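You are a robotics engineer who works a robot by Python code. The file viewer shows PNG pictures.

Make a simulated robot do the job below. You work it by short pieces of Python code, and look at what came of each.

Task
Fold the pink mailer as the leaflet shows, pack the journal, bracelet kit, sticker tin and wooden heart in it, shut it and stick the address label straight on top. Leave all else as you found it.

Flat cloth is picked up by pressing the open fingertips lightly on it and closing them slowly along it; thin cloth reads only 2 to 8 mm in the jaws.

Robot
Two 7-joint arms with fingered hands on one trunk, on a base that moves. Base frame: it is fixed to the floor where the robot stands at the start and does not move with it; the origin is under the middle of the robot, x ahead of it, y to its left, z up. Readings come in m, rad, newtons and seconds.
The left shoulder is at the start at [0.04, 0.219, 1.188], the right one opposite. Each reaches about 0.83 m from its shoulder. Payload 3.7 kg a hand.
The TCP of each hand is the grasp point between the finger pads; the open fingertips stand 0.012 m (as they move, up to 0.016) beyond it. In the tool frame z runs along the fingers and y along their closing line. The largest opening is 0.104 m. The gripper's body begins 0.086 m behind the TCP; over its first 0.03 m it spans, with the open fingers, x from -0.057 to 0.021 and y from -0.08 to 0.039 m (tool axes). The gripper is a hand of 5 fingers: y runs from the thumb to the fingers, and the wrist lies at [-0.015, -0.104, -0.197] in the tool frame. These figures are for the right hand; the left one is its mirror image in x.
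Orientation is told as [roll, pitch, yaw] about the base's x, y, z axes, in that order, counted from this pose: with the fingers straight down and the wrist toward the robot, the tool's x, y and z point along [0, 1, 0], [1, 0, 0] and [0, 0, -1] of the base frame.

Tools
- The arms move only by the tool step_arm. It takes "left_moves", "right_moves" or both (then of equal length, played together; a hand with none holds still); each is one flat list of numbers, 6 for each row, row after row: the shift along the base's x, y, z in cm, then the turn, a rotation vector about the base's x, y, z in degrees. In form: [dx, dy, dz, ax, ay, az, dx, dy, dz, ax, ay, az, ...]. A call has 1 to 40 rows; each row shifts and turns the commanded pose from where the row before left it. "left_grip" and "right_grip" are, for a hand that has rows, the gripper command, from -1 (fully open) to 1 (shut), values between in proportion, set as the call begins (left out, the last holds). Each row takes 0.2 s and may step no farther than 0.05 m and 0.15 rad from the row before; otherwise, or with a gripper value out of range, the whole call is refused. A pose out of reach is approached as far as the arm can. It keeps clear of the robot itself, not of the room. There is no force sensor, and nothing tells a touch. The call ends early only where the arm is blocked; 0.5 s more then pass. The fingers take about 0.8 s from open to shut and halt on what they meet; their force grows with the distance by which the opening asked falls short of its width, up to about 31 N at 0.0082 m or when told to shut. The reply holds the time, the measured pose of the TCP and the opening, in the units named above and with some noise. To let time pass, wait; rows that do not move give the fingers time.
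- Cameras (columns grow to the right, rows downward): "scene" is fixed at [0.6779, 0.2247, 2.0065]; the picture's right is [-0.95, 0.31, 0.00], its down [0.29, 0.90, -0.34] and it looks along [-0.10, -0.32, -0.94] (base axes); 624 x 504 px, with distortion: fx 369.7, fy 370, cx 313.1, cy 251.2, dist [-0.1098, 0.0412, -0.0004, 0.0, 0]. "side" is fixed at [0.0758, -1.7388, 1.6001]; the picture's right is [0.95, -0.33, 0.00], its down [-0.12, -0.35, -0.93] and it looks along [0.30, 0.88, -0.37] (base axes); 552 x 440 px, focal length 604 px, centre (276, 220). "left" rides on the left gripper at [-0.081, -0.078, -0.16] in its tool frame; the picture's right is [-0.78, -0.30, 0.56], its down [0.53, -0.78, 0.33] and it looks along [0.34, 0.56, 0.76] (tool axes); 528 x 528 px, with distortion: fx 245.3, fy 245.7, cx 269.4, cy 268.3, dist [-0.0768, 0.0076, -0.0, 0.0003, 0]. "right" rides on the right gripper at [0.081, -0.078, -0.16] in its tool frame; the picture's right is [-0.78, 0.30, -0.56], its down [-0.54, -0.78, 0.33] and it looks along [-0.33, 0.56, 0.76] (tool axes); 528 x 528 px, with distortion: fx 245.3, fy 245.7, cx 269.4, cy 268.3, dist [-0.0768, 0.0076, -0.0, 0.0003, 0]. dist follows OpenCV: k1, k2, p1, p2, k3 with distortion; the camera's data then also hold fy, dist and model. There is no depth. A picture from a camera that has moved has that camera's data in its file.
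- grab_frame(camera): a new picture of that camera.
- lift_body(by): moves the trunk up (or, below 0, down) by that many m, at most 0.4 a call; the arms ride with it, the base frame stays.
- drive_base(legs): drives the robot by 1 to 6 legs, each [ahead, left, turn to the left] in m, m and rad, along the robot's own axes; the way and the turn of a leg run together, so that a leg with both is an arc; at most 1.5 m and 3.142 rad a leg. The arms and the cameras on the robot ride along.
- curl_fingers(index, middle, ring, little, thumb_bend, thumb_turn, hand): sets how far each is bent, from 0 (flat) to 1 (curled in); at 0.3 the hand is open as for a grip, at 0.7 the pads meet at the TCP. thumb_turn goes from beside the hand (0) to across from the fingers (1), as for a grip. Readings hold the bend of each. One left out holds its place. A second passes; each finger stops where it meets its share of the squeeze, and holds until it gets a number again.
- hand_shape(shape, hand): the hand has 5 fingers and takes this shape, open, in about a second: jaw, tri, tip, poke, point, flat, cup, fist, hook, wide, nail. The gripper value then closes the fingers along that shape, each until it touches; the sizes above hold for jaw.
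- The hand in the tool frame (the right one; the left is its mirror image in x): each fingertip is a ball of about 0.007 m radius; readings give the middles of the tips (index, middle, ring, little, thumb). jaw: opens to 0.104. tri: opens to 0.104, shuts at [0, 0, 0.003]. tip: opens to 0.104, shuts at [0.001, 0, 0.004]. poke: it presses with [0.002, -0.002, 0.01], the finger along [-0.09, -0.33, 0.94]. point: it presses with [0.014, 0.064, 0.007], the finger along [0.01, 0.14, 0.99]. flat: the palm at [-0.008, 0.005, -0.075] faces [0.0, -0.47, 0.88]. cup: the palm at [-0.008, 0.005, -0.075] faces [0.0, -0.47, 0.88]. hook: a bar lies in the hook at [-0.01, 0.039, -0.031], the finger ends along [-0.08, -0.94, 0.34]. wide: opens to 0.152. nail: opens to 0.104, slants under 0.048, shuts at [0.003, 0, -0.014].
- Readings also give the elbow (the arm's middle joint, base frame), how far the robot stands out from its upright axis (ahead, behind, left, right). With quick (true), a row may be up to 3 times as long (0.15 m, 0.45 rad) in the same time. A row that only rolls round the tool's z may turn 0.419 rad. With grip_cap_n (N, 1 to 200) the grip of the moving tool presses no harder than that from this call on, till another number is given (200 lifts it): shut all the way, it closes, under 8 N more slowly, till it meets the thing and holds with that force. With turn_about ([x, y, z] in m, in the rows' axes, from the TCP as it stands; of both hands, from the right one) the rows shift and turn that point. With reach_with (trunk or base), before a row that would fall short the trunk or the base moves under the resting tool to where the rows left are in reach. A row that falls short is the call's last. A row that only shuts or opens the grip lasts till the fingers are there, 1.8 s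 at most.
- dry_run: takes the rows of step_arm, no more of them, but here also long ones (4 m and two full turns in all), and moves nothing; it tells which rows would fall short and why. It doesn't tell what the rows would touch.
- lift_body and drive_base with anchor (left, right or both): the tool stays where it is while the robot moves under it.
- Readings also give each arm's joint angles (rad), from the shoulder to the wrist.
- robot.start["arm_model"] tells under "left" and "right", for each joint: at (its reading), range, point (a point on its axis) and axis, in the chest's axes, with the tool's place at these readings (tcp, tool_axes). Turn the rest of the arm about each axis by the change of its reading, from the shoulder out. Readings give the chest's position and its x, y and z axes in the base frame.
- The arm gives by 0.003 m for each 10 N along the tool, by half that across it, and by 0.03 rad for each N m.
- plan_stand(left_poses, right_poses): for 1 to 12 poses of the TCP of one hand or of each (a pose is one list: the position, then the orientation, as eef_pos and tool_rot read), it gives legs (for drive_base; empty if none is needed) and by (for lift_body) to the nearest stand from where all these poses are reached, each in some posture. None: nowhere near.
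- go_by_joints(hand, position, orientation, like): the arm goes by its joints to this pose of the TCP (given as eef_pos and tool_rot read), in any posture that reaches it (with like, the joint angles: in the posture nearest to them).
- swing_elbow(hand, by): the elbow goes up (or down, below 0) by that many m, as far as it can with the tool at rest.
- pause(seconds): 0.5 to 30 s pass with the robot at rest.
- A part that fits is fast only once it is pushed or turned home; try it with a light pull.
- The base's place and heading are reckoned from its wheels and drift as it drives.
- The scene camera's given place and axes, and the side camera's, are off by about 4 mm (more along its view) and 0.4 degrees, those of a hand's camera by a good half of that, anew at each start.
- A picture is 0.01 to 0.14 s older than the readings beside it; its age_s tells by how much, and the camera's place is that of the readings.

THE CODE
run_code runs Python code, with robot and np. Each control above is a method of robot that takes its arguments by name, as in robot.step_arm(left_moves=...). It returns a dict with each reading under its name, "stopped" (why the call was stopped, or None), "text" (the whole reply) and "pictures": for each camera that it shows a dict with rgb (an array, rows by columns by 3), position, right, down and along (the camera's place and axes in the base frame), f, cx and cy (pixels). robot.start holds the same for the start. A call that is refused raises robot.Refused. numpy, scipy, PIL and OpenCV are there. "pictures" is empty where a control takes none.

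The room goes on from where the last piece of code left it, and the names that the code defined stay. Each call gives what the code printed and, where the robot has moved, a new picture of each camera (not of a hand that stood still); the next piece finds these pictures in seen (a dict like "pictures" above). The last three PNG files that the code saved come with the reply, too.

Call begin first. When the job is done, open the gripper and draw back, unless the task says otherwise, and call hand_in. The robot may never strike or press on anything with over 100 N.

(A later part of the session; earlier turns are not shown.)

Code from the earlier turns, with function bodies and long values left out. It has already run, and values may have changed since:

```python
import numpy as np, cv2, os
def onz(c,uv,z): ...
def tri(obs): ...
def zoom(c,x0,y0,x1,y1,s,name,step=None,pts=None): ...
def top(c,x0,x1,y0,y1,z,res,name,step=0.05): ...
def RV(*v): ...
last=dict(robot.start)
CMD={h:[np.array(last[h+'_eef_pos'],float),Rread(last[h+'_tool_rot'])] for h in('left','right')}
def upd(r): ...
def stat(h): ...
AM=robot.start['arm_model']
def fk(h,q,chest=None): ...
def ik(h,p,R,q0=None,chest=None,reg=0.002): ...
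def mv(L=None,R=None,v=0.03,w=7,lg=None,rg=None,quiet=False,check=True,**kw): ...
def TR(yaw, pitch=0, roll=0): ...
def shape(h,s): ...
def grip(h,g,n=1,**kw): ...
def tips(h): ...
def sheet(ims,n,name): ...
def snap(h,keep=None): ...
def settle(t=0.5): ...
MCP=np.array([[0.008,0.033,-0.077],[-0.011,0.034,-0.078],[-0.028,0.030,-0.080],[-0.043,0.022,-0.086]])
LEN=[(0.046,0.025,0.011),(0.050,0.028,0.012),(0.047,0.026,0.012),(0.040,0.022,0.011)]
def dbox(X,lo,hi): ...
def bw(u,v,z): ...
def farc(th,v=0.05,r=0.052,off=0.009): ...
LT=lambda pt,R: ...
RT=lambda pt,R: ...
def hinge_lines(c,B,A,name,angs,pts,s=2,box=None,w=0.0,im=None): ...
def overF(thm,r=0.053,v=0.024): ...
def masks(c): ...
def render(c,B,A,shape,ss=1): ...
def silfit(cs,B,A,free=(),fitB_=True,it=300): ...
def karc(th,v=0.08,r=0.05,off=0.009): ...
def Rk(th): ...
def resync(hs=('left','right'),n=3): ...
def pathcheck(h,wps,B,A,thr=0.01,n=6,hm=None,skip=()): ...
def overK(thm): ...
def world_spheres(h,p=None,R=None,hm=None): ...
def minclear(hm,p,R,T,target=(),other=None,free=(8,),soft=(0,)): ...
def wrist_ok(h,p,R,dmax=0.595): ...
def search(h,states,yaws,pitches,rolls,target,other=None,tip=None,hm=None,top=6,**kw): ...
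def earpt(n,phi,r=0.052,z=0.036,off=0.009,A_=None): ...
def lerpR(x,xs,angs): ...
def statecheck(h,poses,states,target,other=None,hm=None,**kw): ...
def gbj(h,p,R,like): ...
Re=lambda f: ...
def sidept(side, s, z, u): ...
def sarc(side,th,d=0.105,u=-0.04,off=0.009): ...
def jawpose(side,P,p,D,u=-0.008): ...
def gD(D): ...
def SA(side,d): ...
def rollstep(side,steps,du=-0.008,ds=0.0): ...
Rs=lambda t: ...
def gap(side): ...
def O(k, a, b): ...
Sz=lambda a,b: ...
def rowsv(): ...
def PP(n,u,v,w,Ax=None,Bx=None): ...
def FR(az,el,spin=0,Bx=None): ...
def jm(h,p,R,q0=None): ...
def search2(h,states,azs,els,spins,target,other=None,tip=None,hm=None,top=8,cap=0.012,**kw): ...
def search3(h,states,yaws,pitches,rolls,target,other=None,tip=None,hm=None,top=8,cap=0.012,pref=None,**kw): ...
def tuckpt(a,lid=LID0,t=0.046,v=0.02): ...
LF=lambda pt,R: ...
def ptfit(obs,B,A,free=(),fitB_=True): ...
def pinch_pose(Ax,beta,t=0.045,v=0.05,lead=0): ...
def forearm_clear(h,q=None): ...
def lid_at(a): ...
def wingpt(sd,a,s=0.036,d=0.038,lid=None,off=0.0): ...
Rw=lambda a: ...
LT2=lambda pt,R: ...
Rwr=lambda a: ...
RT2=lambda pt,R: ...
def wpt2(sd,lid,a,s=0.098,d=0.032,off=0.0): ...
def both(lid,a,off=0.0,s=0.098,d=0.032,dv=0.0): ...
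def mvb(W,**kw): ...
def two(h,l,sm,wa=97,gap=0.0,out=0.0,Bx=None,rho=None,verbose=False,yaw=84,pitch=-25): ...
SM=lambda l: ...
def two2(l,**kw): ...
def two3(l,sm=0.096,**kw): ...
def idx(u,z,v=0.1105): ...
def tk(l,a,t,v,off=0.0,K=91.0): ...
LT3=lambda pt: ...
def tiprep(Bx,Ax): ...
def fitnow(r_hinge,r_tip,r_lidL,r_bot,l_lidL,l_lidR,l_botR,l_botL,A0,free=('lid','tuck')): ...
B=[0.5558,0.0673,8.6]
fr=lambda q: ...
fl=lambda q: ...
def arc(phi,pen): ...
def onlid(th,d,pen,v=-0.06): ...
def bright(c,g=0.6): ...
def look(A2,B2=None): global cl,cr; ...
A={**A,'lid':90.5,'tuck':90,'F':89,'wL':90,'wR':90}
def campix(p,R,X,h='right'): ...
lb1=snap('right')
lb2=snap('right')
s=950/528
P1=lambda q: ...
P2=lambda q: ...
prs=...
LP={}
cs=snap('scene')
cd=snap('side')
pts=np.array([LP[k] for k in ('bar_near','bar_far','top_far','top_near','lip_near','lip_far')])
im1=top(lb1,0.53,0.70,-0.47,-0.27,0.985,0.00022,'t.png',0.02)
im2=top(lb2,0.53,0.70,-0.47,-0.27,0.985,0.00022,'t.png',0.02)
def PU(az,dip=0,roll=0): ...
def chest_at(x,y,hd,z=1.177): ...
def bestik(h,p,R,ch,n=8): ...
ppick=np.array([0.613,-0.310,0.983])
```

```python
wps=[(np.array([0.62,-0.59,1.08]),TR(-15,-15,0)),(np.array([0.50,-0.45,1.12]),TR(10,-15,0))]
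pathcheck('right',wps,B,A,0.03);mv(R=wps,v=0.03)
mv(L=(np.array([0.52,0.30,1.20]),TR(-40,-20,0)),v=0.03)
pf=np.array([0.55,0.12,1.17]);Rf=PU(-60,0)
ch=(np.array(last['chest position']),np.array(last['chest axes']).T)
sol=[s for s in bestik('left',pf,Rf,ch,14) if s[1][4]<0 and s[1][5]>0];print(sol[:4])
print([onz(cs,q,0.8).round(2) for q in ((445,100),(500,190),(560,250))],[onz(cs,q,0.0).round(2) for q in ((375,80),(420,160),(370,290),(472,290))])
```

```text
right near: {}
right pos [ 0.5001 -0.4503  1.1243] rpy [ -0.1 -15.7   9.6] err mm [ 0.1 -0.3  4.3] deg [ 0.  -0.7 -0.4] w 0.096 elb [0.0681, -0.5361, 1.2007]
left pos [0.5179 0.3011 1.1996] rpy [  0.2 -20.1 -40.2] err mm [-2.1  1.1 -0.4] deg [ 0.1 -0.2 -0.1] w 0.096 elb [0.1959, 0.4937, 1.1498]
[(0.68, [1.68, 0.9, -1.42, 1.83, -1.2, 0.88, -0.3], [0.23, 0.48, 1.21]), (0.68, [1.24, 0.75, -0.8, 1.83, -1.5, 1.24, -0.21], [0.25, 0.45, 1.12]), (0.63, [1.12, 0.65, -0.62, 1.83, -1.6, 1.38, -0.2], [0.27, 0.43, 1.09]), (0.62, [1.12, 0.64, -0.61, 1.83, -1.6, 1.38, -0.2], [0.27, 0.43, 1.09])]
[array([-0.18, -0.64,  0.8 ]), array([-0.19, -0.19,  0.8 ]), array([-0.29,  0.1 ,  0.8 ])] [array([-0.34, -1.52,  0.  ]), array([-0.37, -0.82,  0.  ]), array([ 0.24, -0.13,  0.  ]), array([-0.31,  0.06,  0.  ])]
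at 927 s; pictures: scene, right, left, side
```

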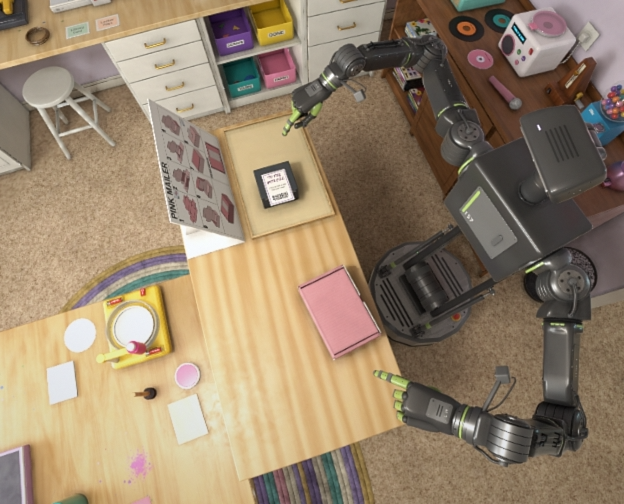

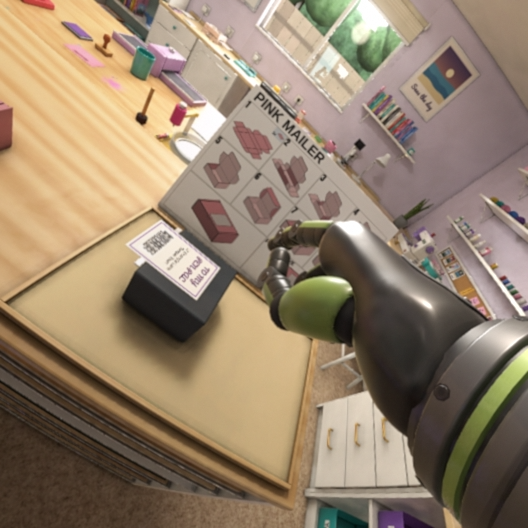

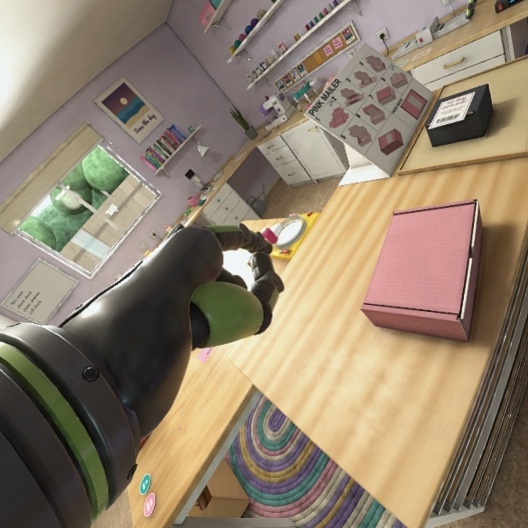

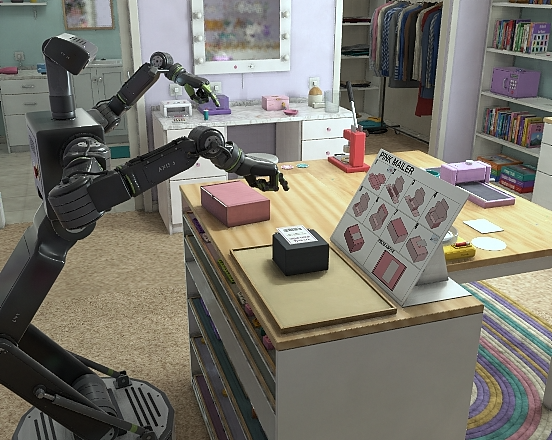

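```python
gbj('left',pf,Rf,[1.4,0.8,-1.0,1.83,-1.4,1.1,-0.25])
shape('left','tri');print(last['left_fingertips'],last['left_bend'])
grip('left',0.42,5);print(last['left_fingertips'],last['left_bend'],last['left_grip_width'])
grip('left',1.0,5,grip_cap_n=10);print(last['left_fingertips'],last['left_bend'],last['left_grip_width'])
```

```text
code212:1: UserWarning: Gimbal lock detected. Setting third angle to zero since it is not possible to uniquely determine all angles.
  gbj('left',pf,Rf,[1.4,0.8,-1.0,1.83,-1.4,1.1,-0.25])
None [1.557, 0.885, -1.234, 1.838, -1.278, 0.986, -0.258]
left pos [0.5492 0.1202 1.1712] rpy [-27.6  89.8  92.2] err mm [-0.8  0.2  1.2] deg [ 0.2  0.  -0.2] w 0.096 elb [0.2352, 0.4737, 1.185]
[[-0.0092, 0.0597, 0.003], [0.0093, 0.055, 0.0037], [0.0242, -0.0081, -0.058], [0.0359, -0.0098, -0.0633], [-0.0006, -0.0561, 0.0021]] [0.31, 0.33, 0.97, 0.97, 0.34, 0.97]
[[-0.0094, 0.0228, 0.0034], [0.008, 0.0214, 0.0042], [0.0255, -0.0063, -0.0556], [0.0359, -0.0082, -0.0614], [-0.0005, -0.0226, 0.0029]] [0.59, 0.59, 0.95, 0.96, 0.58, 1.0] 0.0303
[[-0.0088, 0.0031, 0.0044], [0.0078, 0.0024, 0.0037], [0.0254, -0.0065, -0.0626], [0.0369, -0.007, -0.0692], [0.0004, -0.0043, 0.0024]] [0.71, 0.71, 1.0, 1.0, 0.71, 1.0] 0.0002
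at 938 s; pictures: scene, left, side
```

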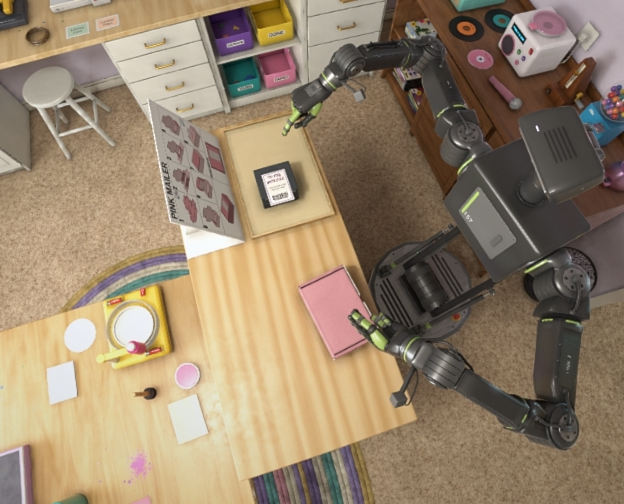

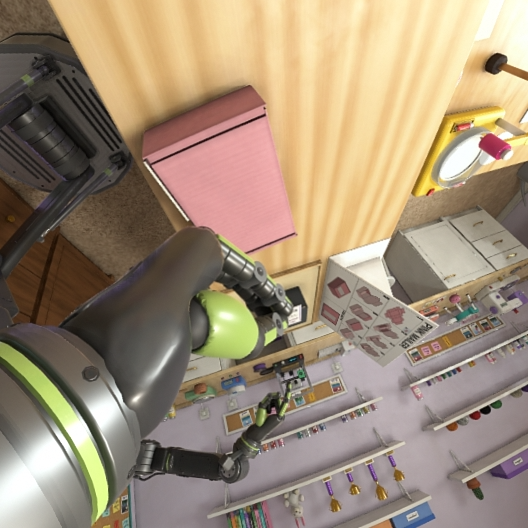

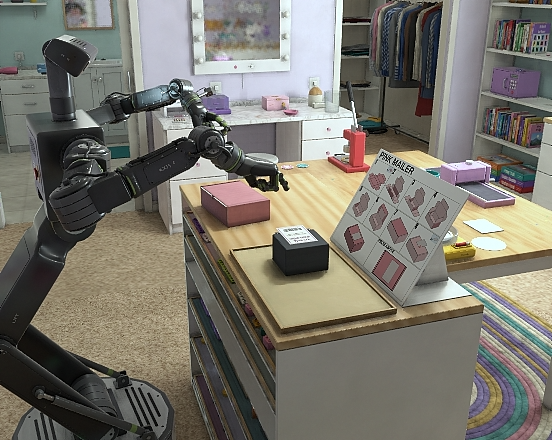

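```python
grip('left',0.42,4)
r=upd(robot.drive_base(legs=[[0,0,-0.141],[0.0,-0.258,0]]));print(r['stopped'],last['robot x, y, heading'])
resync();stat('left');stat('right')
cs=snap('scene');cl=snap('left')
print(last['chest position'],last['left_joint angles'])
```

```text
None [0.0431, -0.27, -0.002]
left pos [ 0.5645 -0.2143  1.1705] rpy [-31.6  89.9  80.3] err mm [0. 0. 0.] deg [-0. -0. -0.] w 0.0299 elb [0.3006, 0.1814, 1.1824]
right pos [ 0.4348 -0.7739  1.1217] rpy [ -0.1 -15.6   1.4] err mm [0.  0.1 0. ] deg [ 0.  0. -0.] w 0.096 elb [0.0033, -0.7981, 1.1891]
[0.046, -0.2727, 1.179] [1.557, 0.883, -1.234, 1.836, -1.278, 0.986, -0.257]
at 944 s; pictures: scene, right, left, side
```

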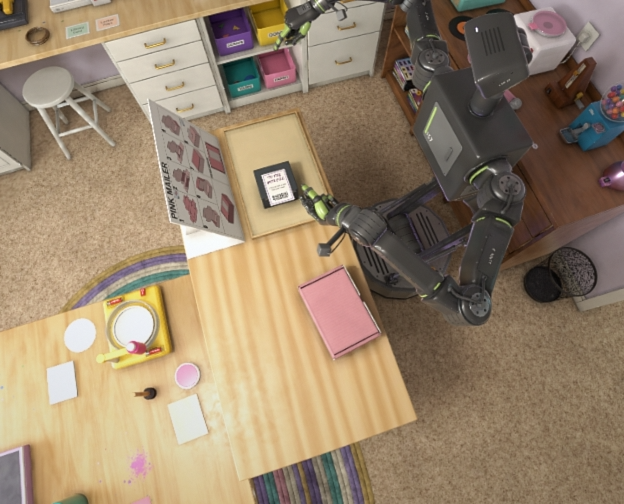

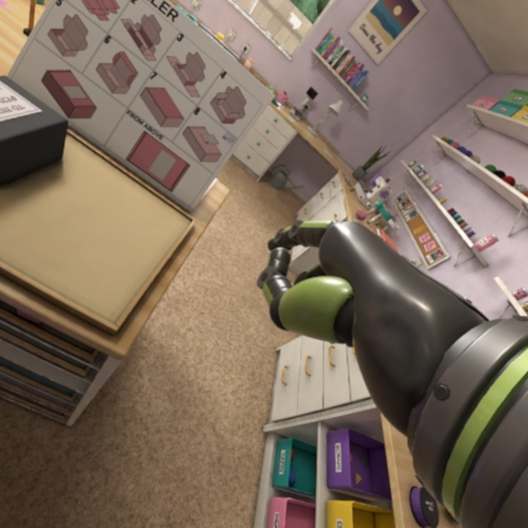

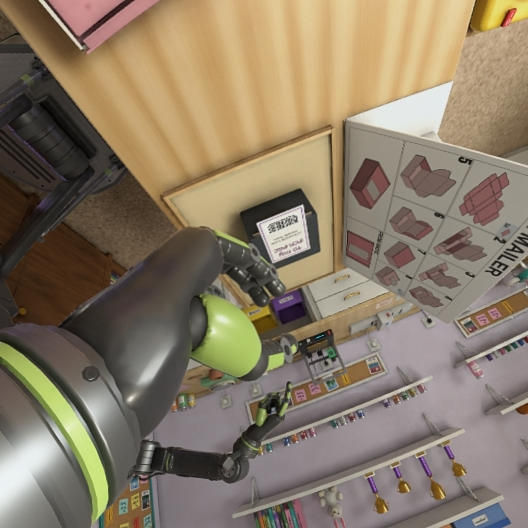

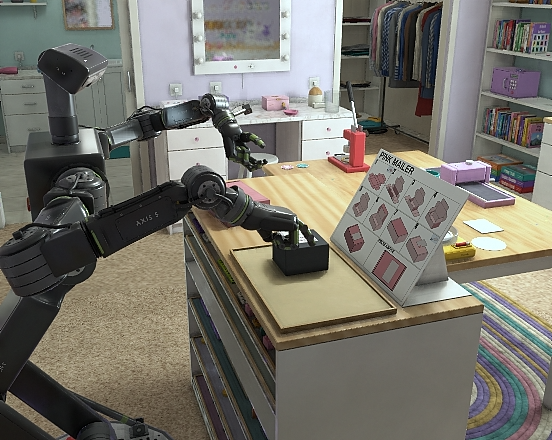

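```python
Rpk=PU(-90.3)
wl=[(np.array([0.60,-0.24,1.06]),PU(-85)),(np.array([0.613,-0.262,0.987]),Rpk)]
pathcheck('left',wl,B,A,0.02)
wr=[(np.array([0.52,-0.60,1.08]),TR(45,-15,0)),(np.array([0.545,-0.50,1.03]),TR(70,-20,0))]
pathcheck('right',wr,B,A,0.03)
mv(L=wl[:1],R=wr[:1],v=0.025);settle(0.5);la=snap('left')
mv(L=wl[1:],R=wr[1:],v=0.015);settle(0.5);cl=snap('left');cr=snap('right')
LC=np.array([[0.5757,-0.2992,0.983],[0.6513,-0.2996,0.983],[0.6507,-0.4135,0.983],[0.5751,-0.413,0.983]])
im1=zoom(la,190,160,380,350,5,'t.png',20,LC);im2=zoom(cl,190,200,380,390,5,'t.png',20,LC);sheet([im1,im2],2,'a.png')
zoom(cr,130,60,380,310,4,'b.png',20,np.r_[LC,tips('left')[[0,1,4]]])
print(tips('left'),last['left_joint angles'])
```

```text
left near: {}
right near: {}
left pos [ 0.5997 -0.2405  1.0614] rpy [-58.   89.9  37.1] err mm [-0.3 -0.5  1.4] deg [ 0.1 -0.1  0.1] w 0.0299 elb [0.3338, 0.1348, 1.1225]
right pos [ 0.5205 -0.6012  1.0809] rpy [ -0.2 -15.1  45.1] err mm [ 0.5 -1.2  0.9] deg [-0.1 -0.2  0. ] w 0.096 elb [0.1505, -0.8011, 1.1792]
left pos [ 0.6117 -0.2616  0.9857] rpy [-3.  89.9 86.9] err mm [-1.3  0.4 -1.3] deg [ 0.1 -0.   0.2] w 0.0299 elb [0.35, 0.0985, 1.0874]
right pos [ 0.5454 -0.4996  1.0293] rpy [ -0.1 -20.1  70.1] err mm [ 0.4  0.4 -0.7] deg [ 0.  -0.1  0.1] w 0.096 elb [0.2311, -0.7722, 1.1523]
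[[ 0.6207 -0.2665  0.9633]
 [ 0.6026 -0.2662  0.9635]
 [ 0.5876 -0.2057  0.9917]
 [ 0.5752 -0.1995  0.9937]
 [ 0.6126 -0.2645  1.0083]] [1.21, 0.552, -1.225, 1.26, -1.114, 1.098, -1.11]
at 950 s; pictures: scene, right, left, side, t.png, a.png, b.png
```

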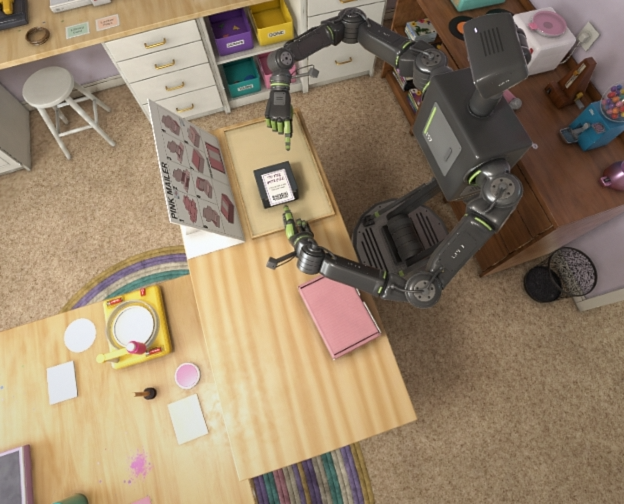

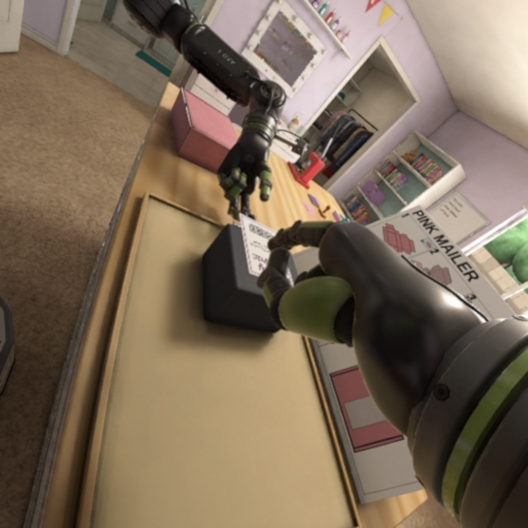

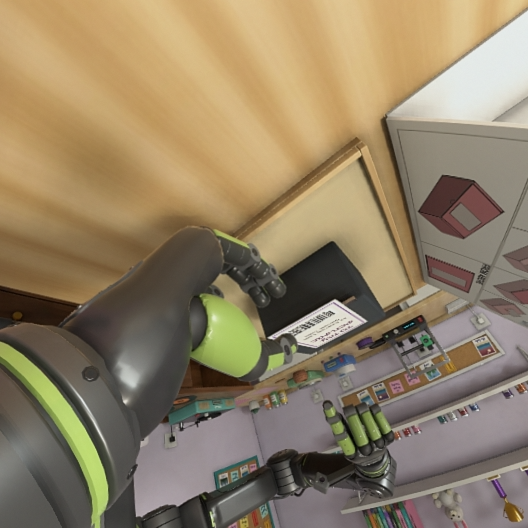

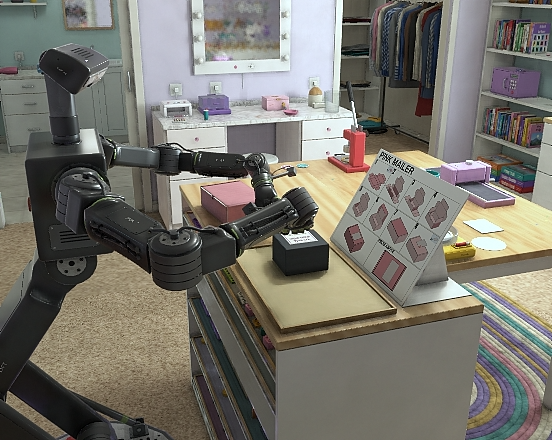

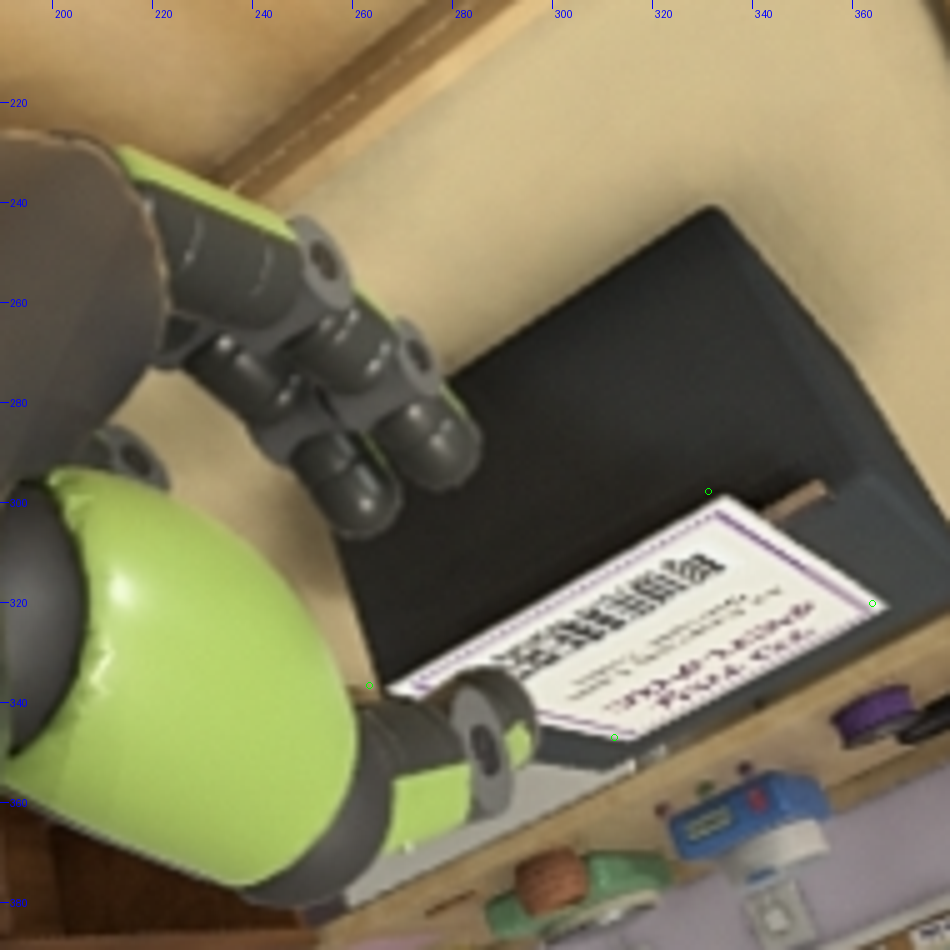

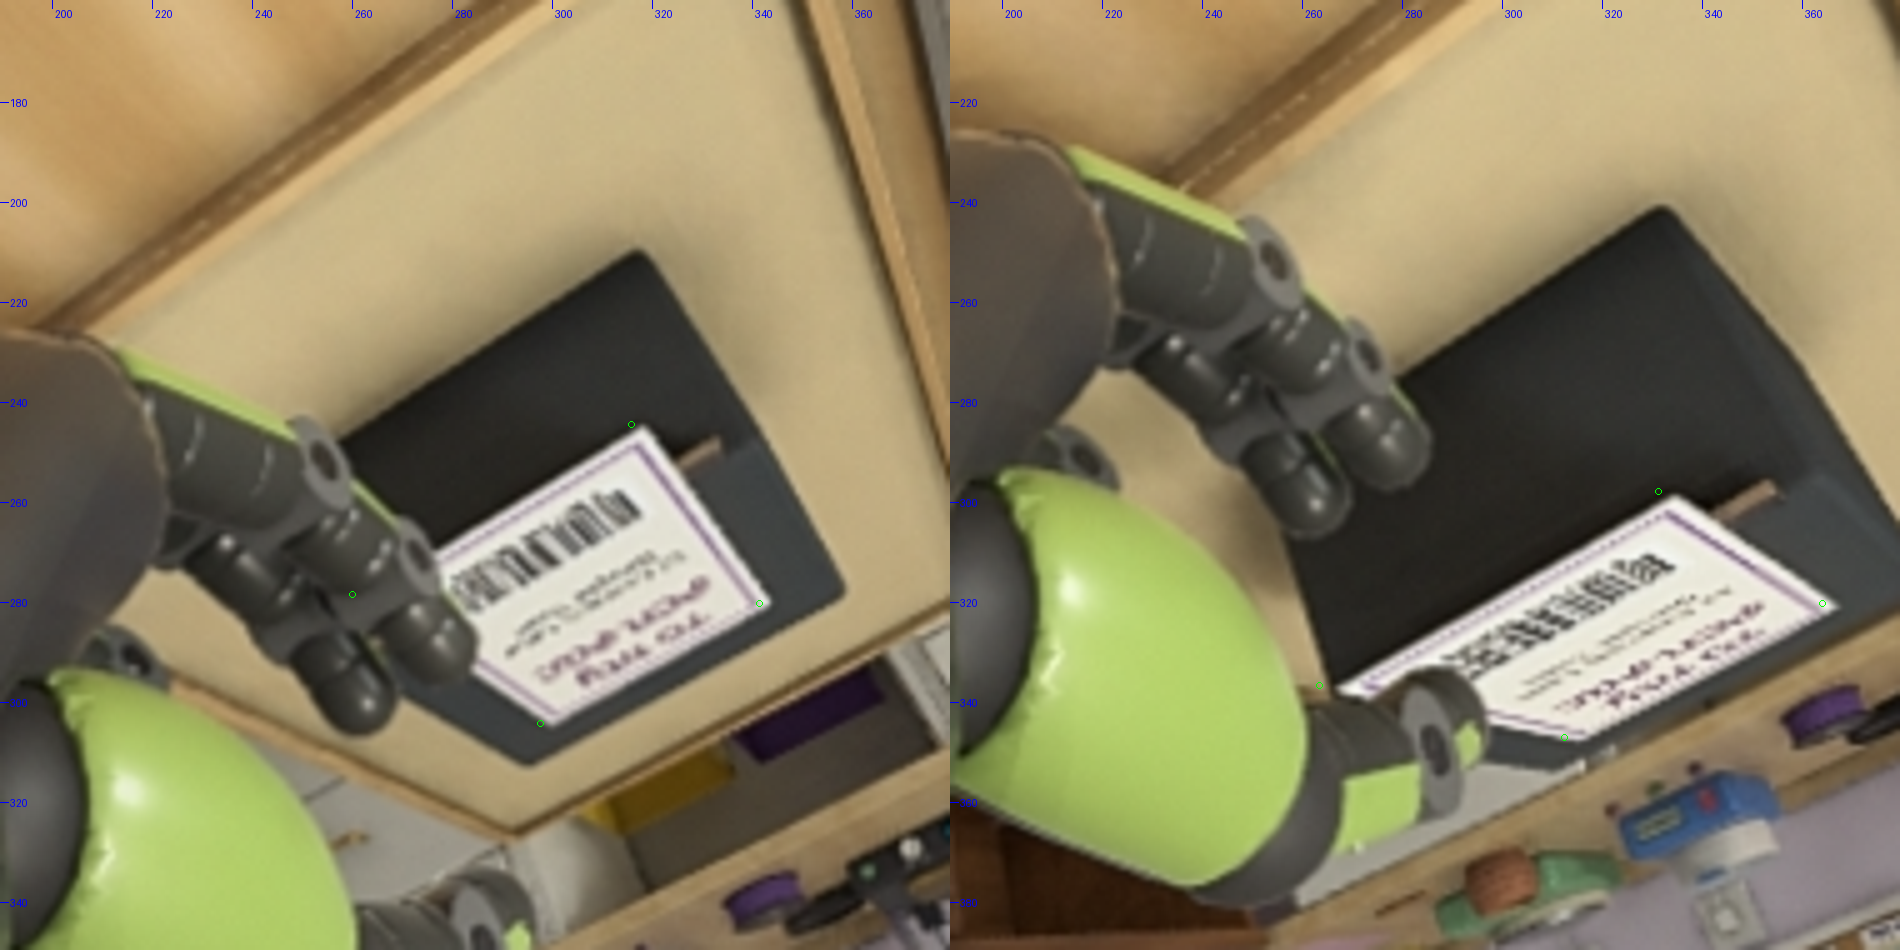

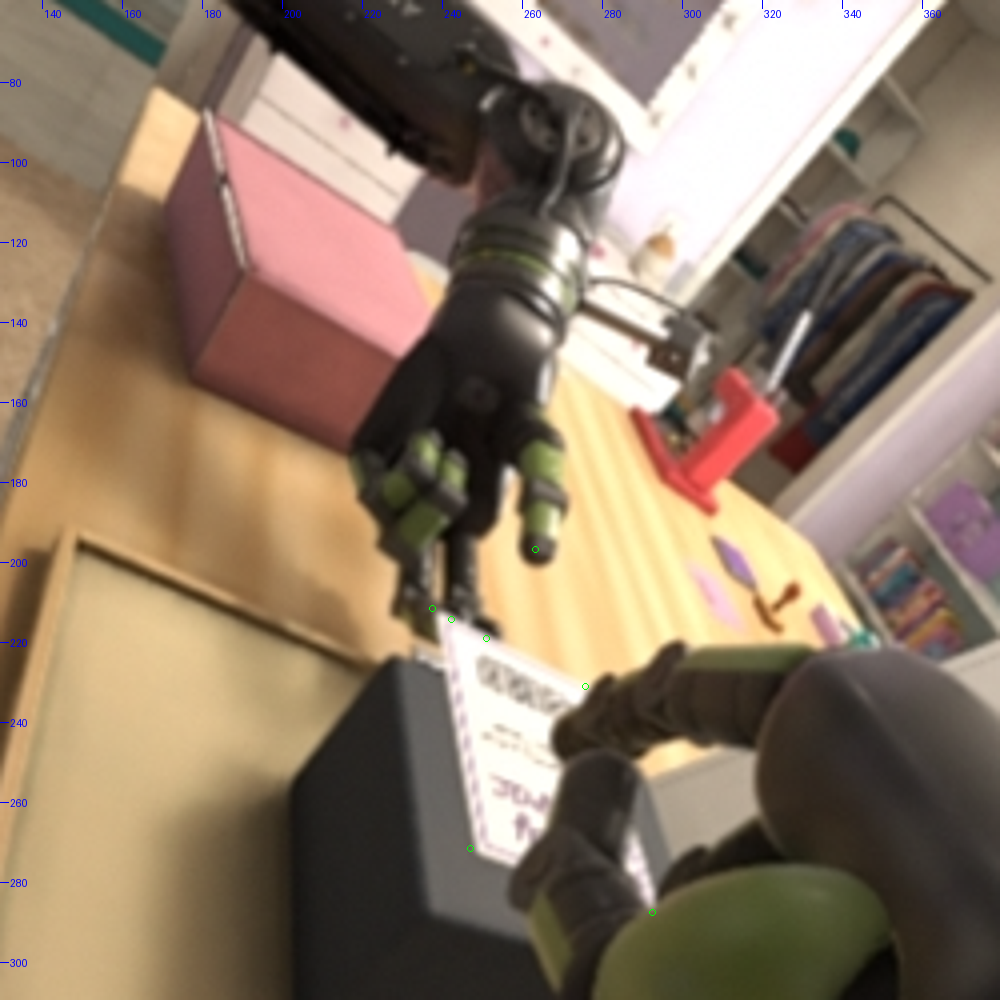

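```python
fa=lambda q:(q[0]/5+189.5,q[1]/5+159.5);fb=lambda q:(q[0]/5+189.5,q[1]/5+199.5)
for k,a,b in (('bar_far',(643,427),(724,494)),('top_far',(771,603),(889,607)),('top_near',(556,726),(637,740))):
    print(k,tri([(la,fa(a)),(cl,fb(b))]),onz(la,fa(a),0.9835),onz(cl,fb(b),0.9835))
print(onz(cl,fb((385,693)),0.9835))
print(tri([(cl,fb((385,693))),(cr,(437/4+129.5,613/4+59.5))]))
```

```text
bar_far (array([ 0.6532, -0.3009,  0.9842]), [0.0001, 0.0001]) [ 0.653  -0.3019  0.9835] [ 0.6529 -0.3028  0.9835]
top_far (array([ 0.6541, -0.4099,  0.9864]), [0.0002, 0.0002]) [ 0.6537 -0.416   0.9835] [ 0.6529 -0.4216  0.9835]
top_near (array([ 0.5792, -0.4154,  0.9853]), [0.0005, 0.0005]) [ 0.5779 -0.4189  0.9835] [ 0.5766 -0.4238  0.9835]
[ 0.5752 -0.305   0.9835]
(array([ 0.5764, -0.3027,  0.9844]), [0.0, 0.0])
at 950 s; pictures: none, as the robot has not moved
```

```python
mv(L=[(np.array([0.616,-0.290,0.9853]),Rpk),(np.array([0.616,-0.3098,0.9853]),Rpk)],v=0.007);settle(0.5)
print(tips('left')[[0,1,4]])
grip('left',0.8,4,grip_cap_n=10);print(tips('left')[[0,1,4]],last['left_grip_width'])
c0=snap('left')
grip('left',1.0,6,grip_cap_n=10);print(tips('left')[[0,1,4]],last['left_grip_width'],last['left_fingertips'])
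cl=snap('left');cr=snap('right')
im1=zoom(c0,220,230,400,410,5,'t.png',20);im2=zoom(cl,220,230,400,410,5,'t.png',20);sheet([im1,im2],2,'a.png')
zoom(cr,170,130,340,310,5,'b.png',20);stat('left')
```

```text
left pos [ 0.6158 -0.3102  0.9839] rpy [ 7.3 89.9 97.1] err mm [-0.2 -0.4 -1.4] deg [0.1 0.  0.1] w 0.0299 elb [0.3626, 0.0649, 1.0861]
[[ 0.6246 -0.3147  0.9616]
 [ 0.6065 -0.3145  0.9618]
 [ 0.6165 -0.3127  1.0066]]
[[ 0.6257 -0.3143  0.9717]
 [ 0.6066 -0.3134  0.9707]
 [ 0.6158 -0.3128  0.9969]] 0.0102
[[ 0.6239 -0.3133  0.9782]
 [ 0.6067 -0.3127  0.9782]
 [ 0.617  -0.3111  0.9888]] 0.0 [[-0.0081, 0.0057, 0.0035], [0.0091, 0.0057, 0.0029], [0.0253, -0.0068, -0.0634], [0.0357, -0.0075, -0.069], [-0.0012, -0.0049, 0.0013]]
left pos [ 0.6158 -0.3098  0.9839] rpy [ 8.9 90.  98.8] err mm [-0.2  0.  -1.4] deg [0.  0.  0.2] w 0.0 elb [0.3626, 0.0649, 1.0861]
at 956 s; pictures: scene, left, side, t.png, a.png, b.png
```

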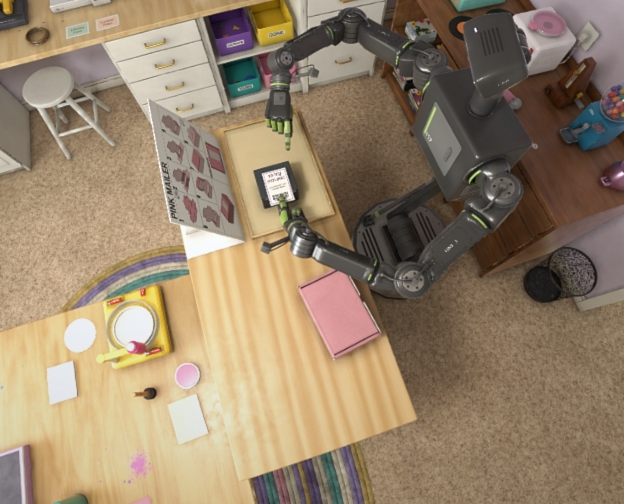

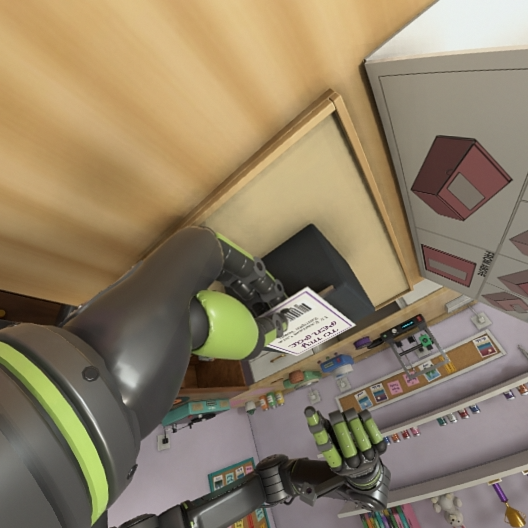

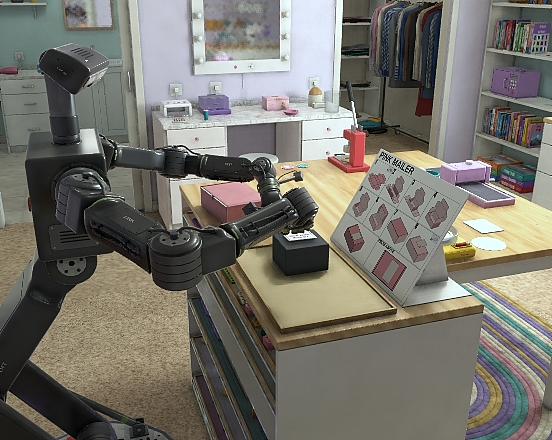

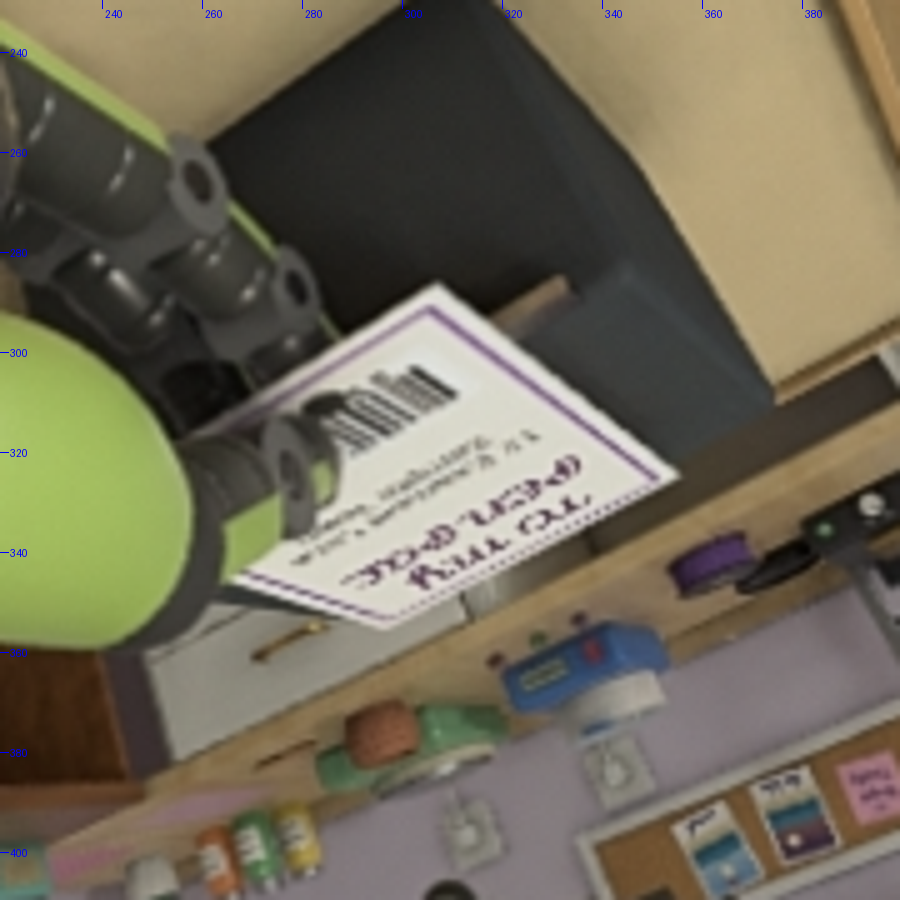

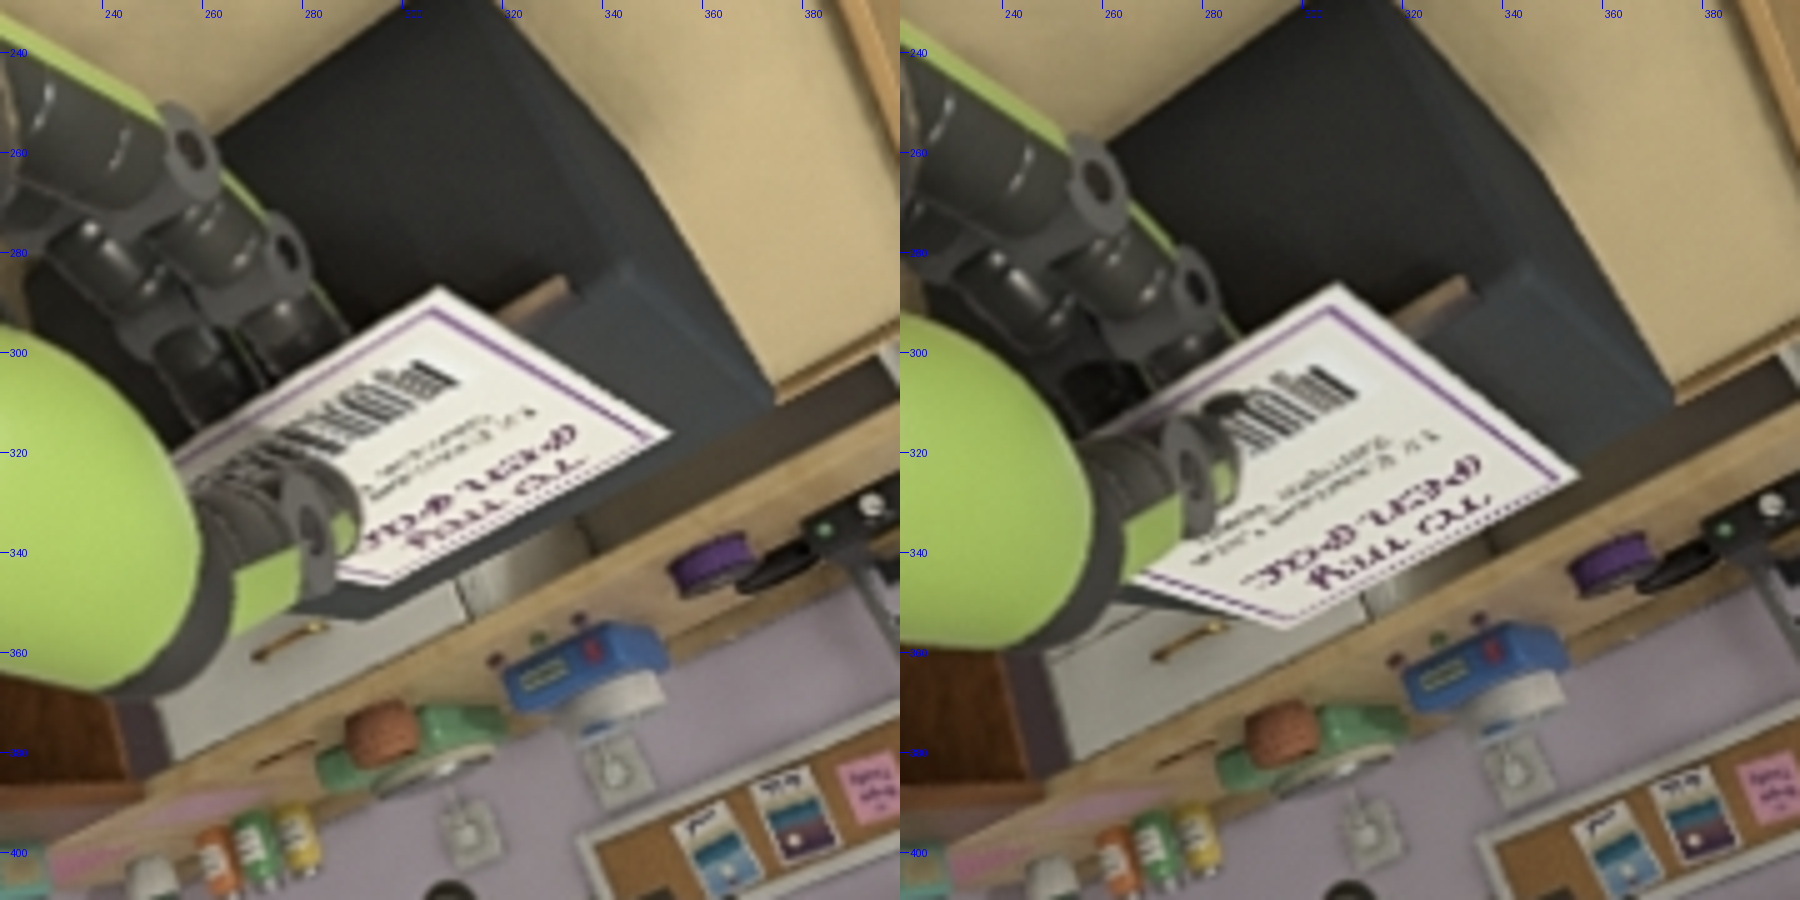

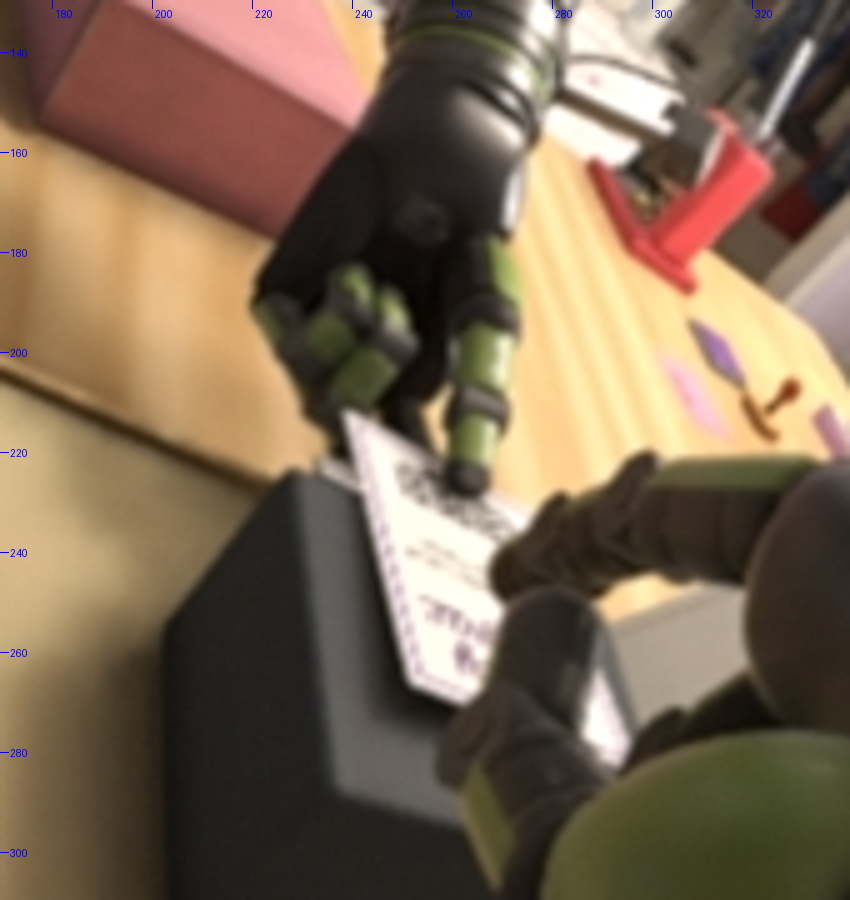

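```python
p,R=CMD['left']
mv(L=[(p+[0,0.003,0.012],R)],v=0.003);mv(L=[(p+[0,0.03,0.05],R)],v=0.01);settle(1.0)
cl=snap('left');cr=snap('right');cs=snap('scene')
zoom(cl,220,230,400,410,5,'a.png',20);zoom(cr,170,110,350,290,5,'b.png',20);print(last['left_fingertips'])
```

```text
left pos [ 0.6155 -0.3071  0.9976] rpy [ 23.5  90.  113.3] err mm [-0.5 -0.3  0.3] deg [0.  0.  0.1] w 0.0 elb [0.3632, 0.0684, 1.0928]
left pos [ 0.6149 -0.2803  1.0373] rpy [ 0.9 89.9 90.8] err mm [-1.1 -0.5  2. ] deg [0.1 0.  0.3] w 0.0 elb [0.3621, 0.09, 1.1143]
[[-0.0081, 0.0057, 0.0035], [0.0091, 0.0057, 0.0029], [0.0253, -0.0037, -0.0662], [0.0364, -0.0059, -0.0711], [0.0011, -0.0051, 0.0031]]
at 960 s; pictures: scene, left, side, a.png, b.png
```

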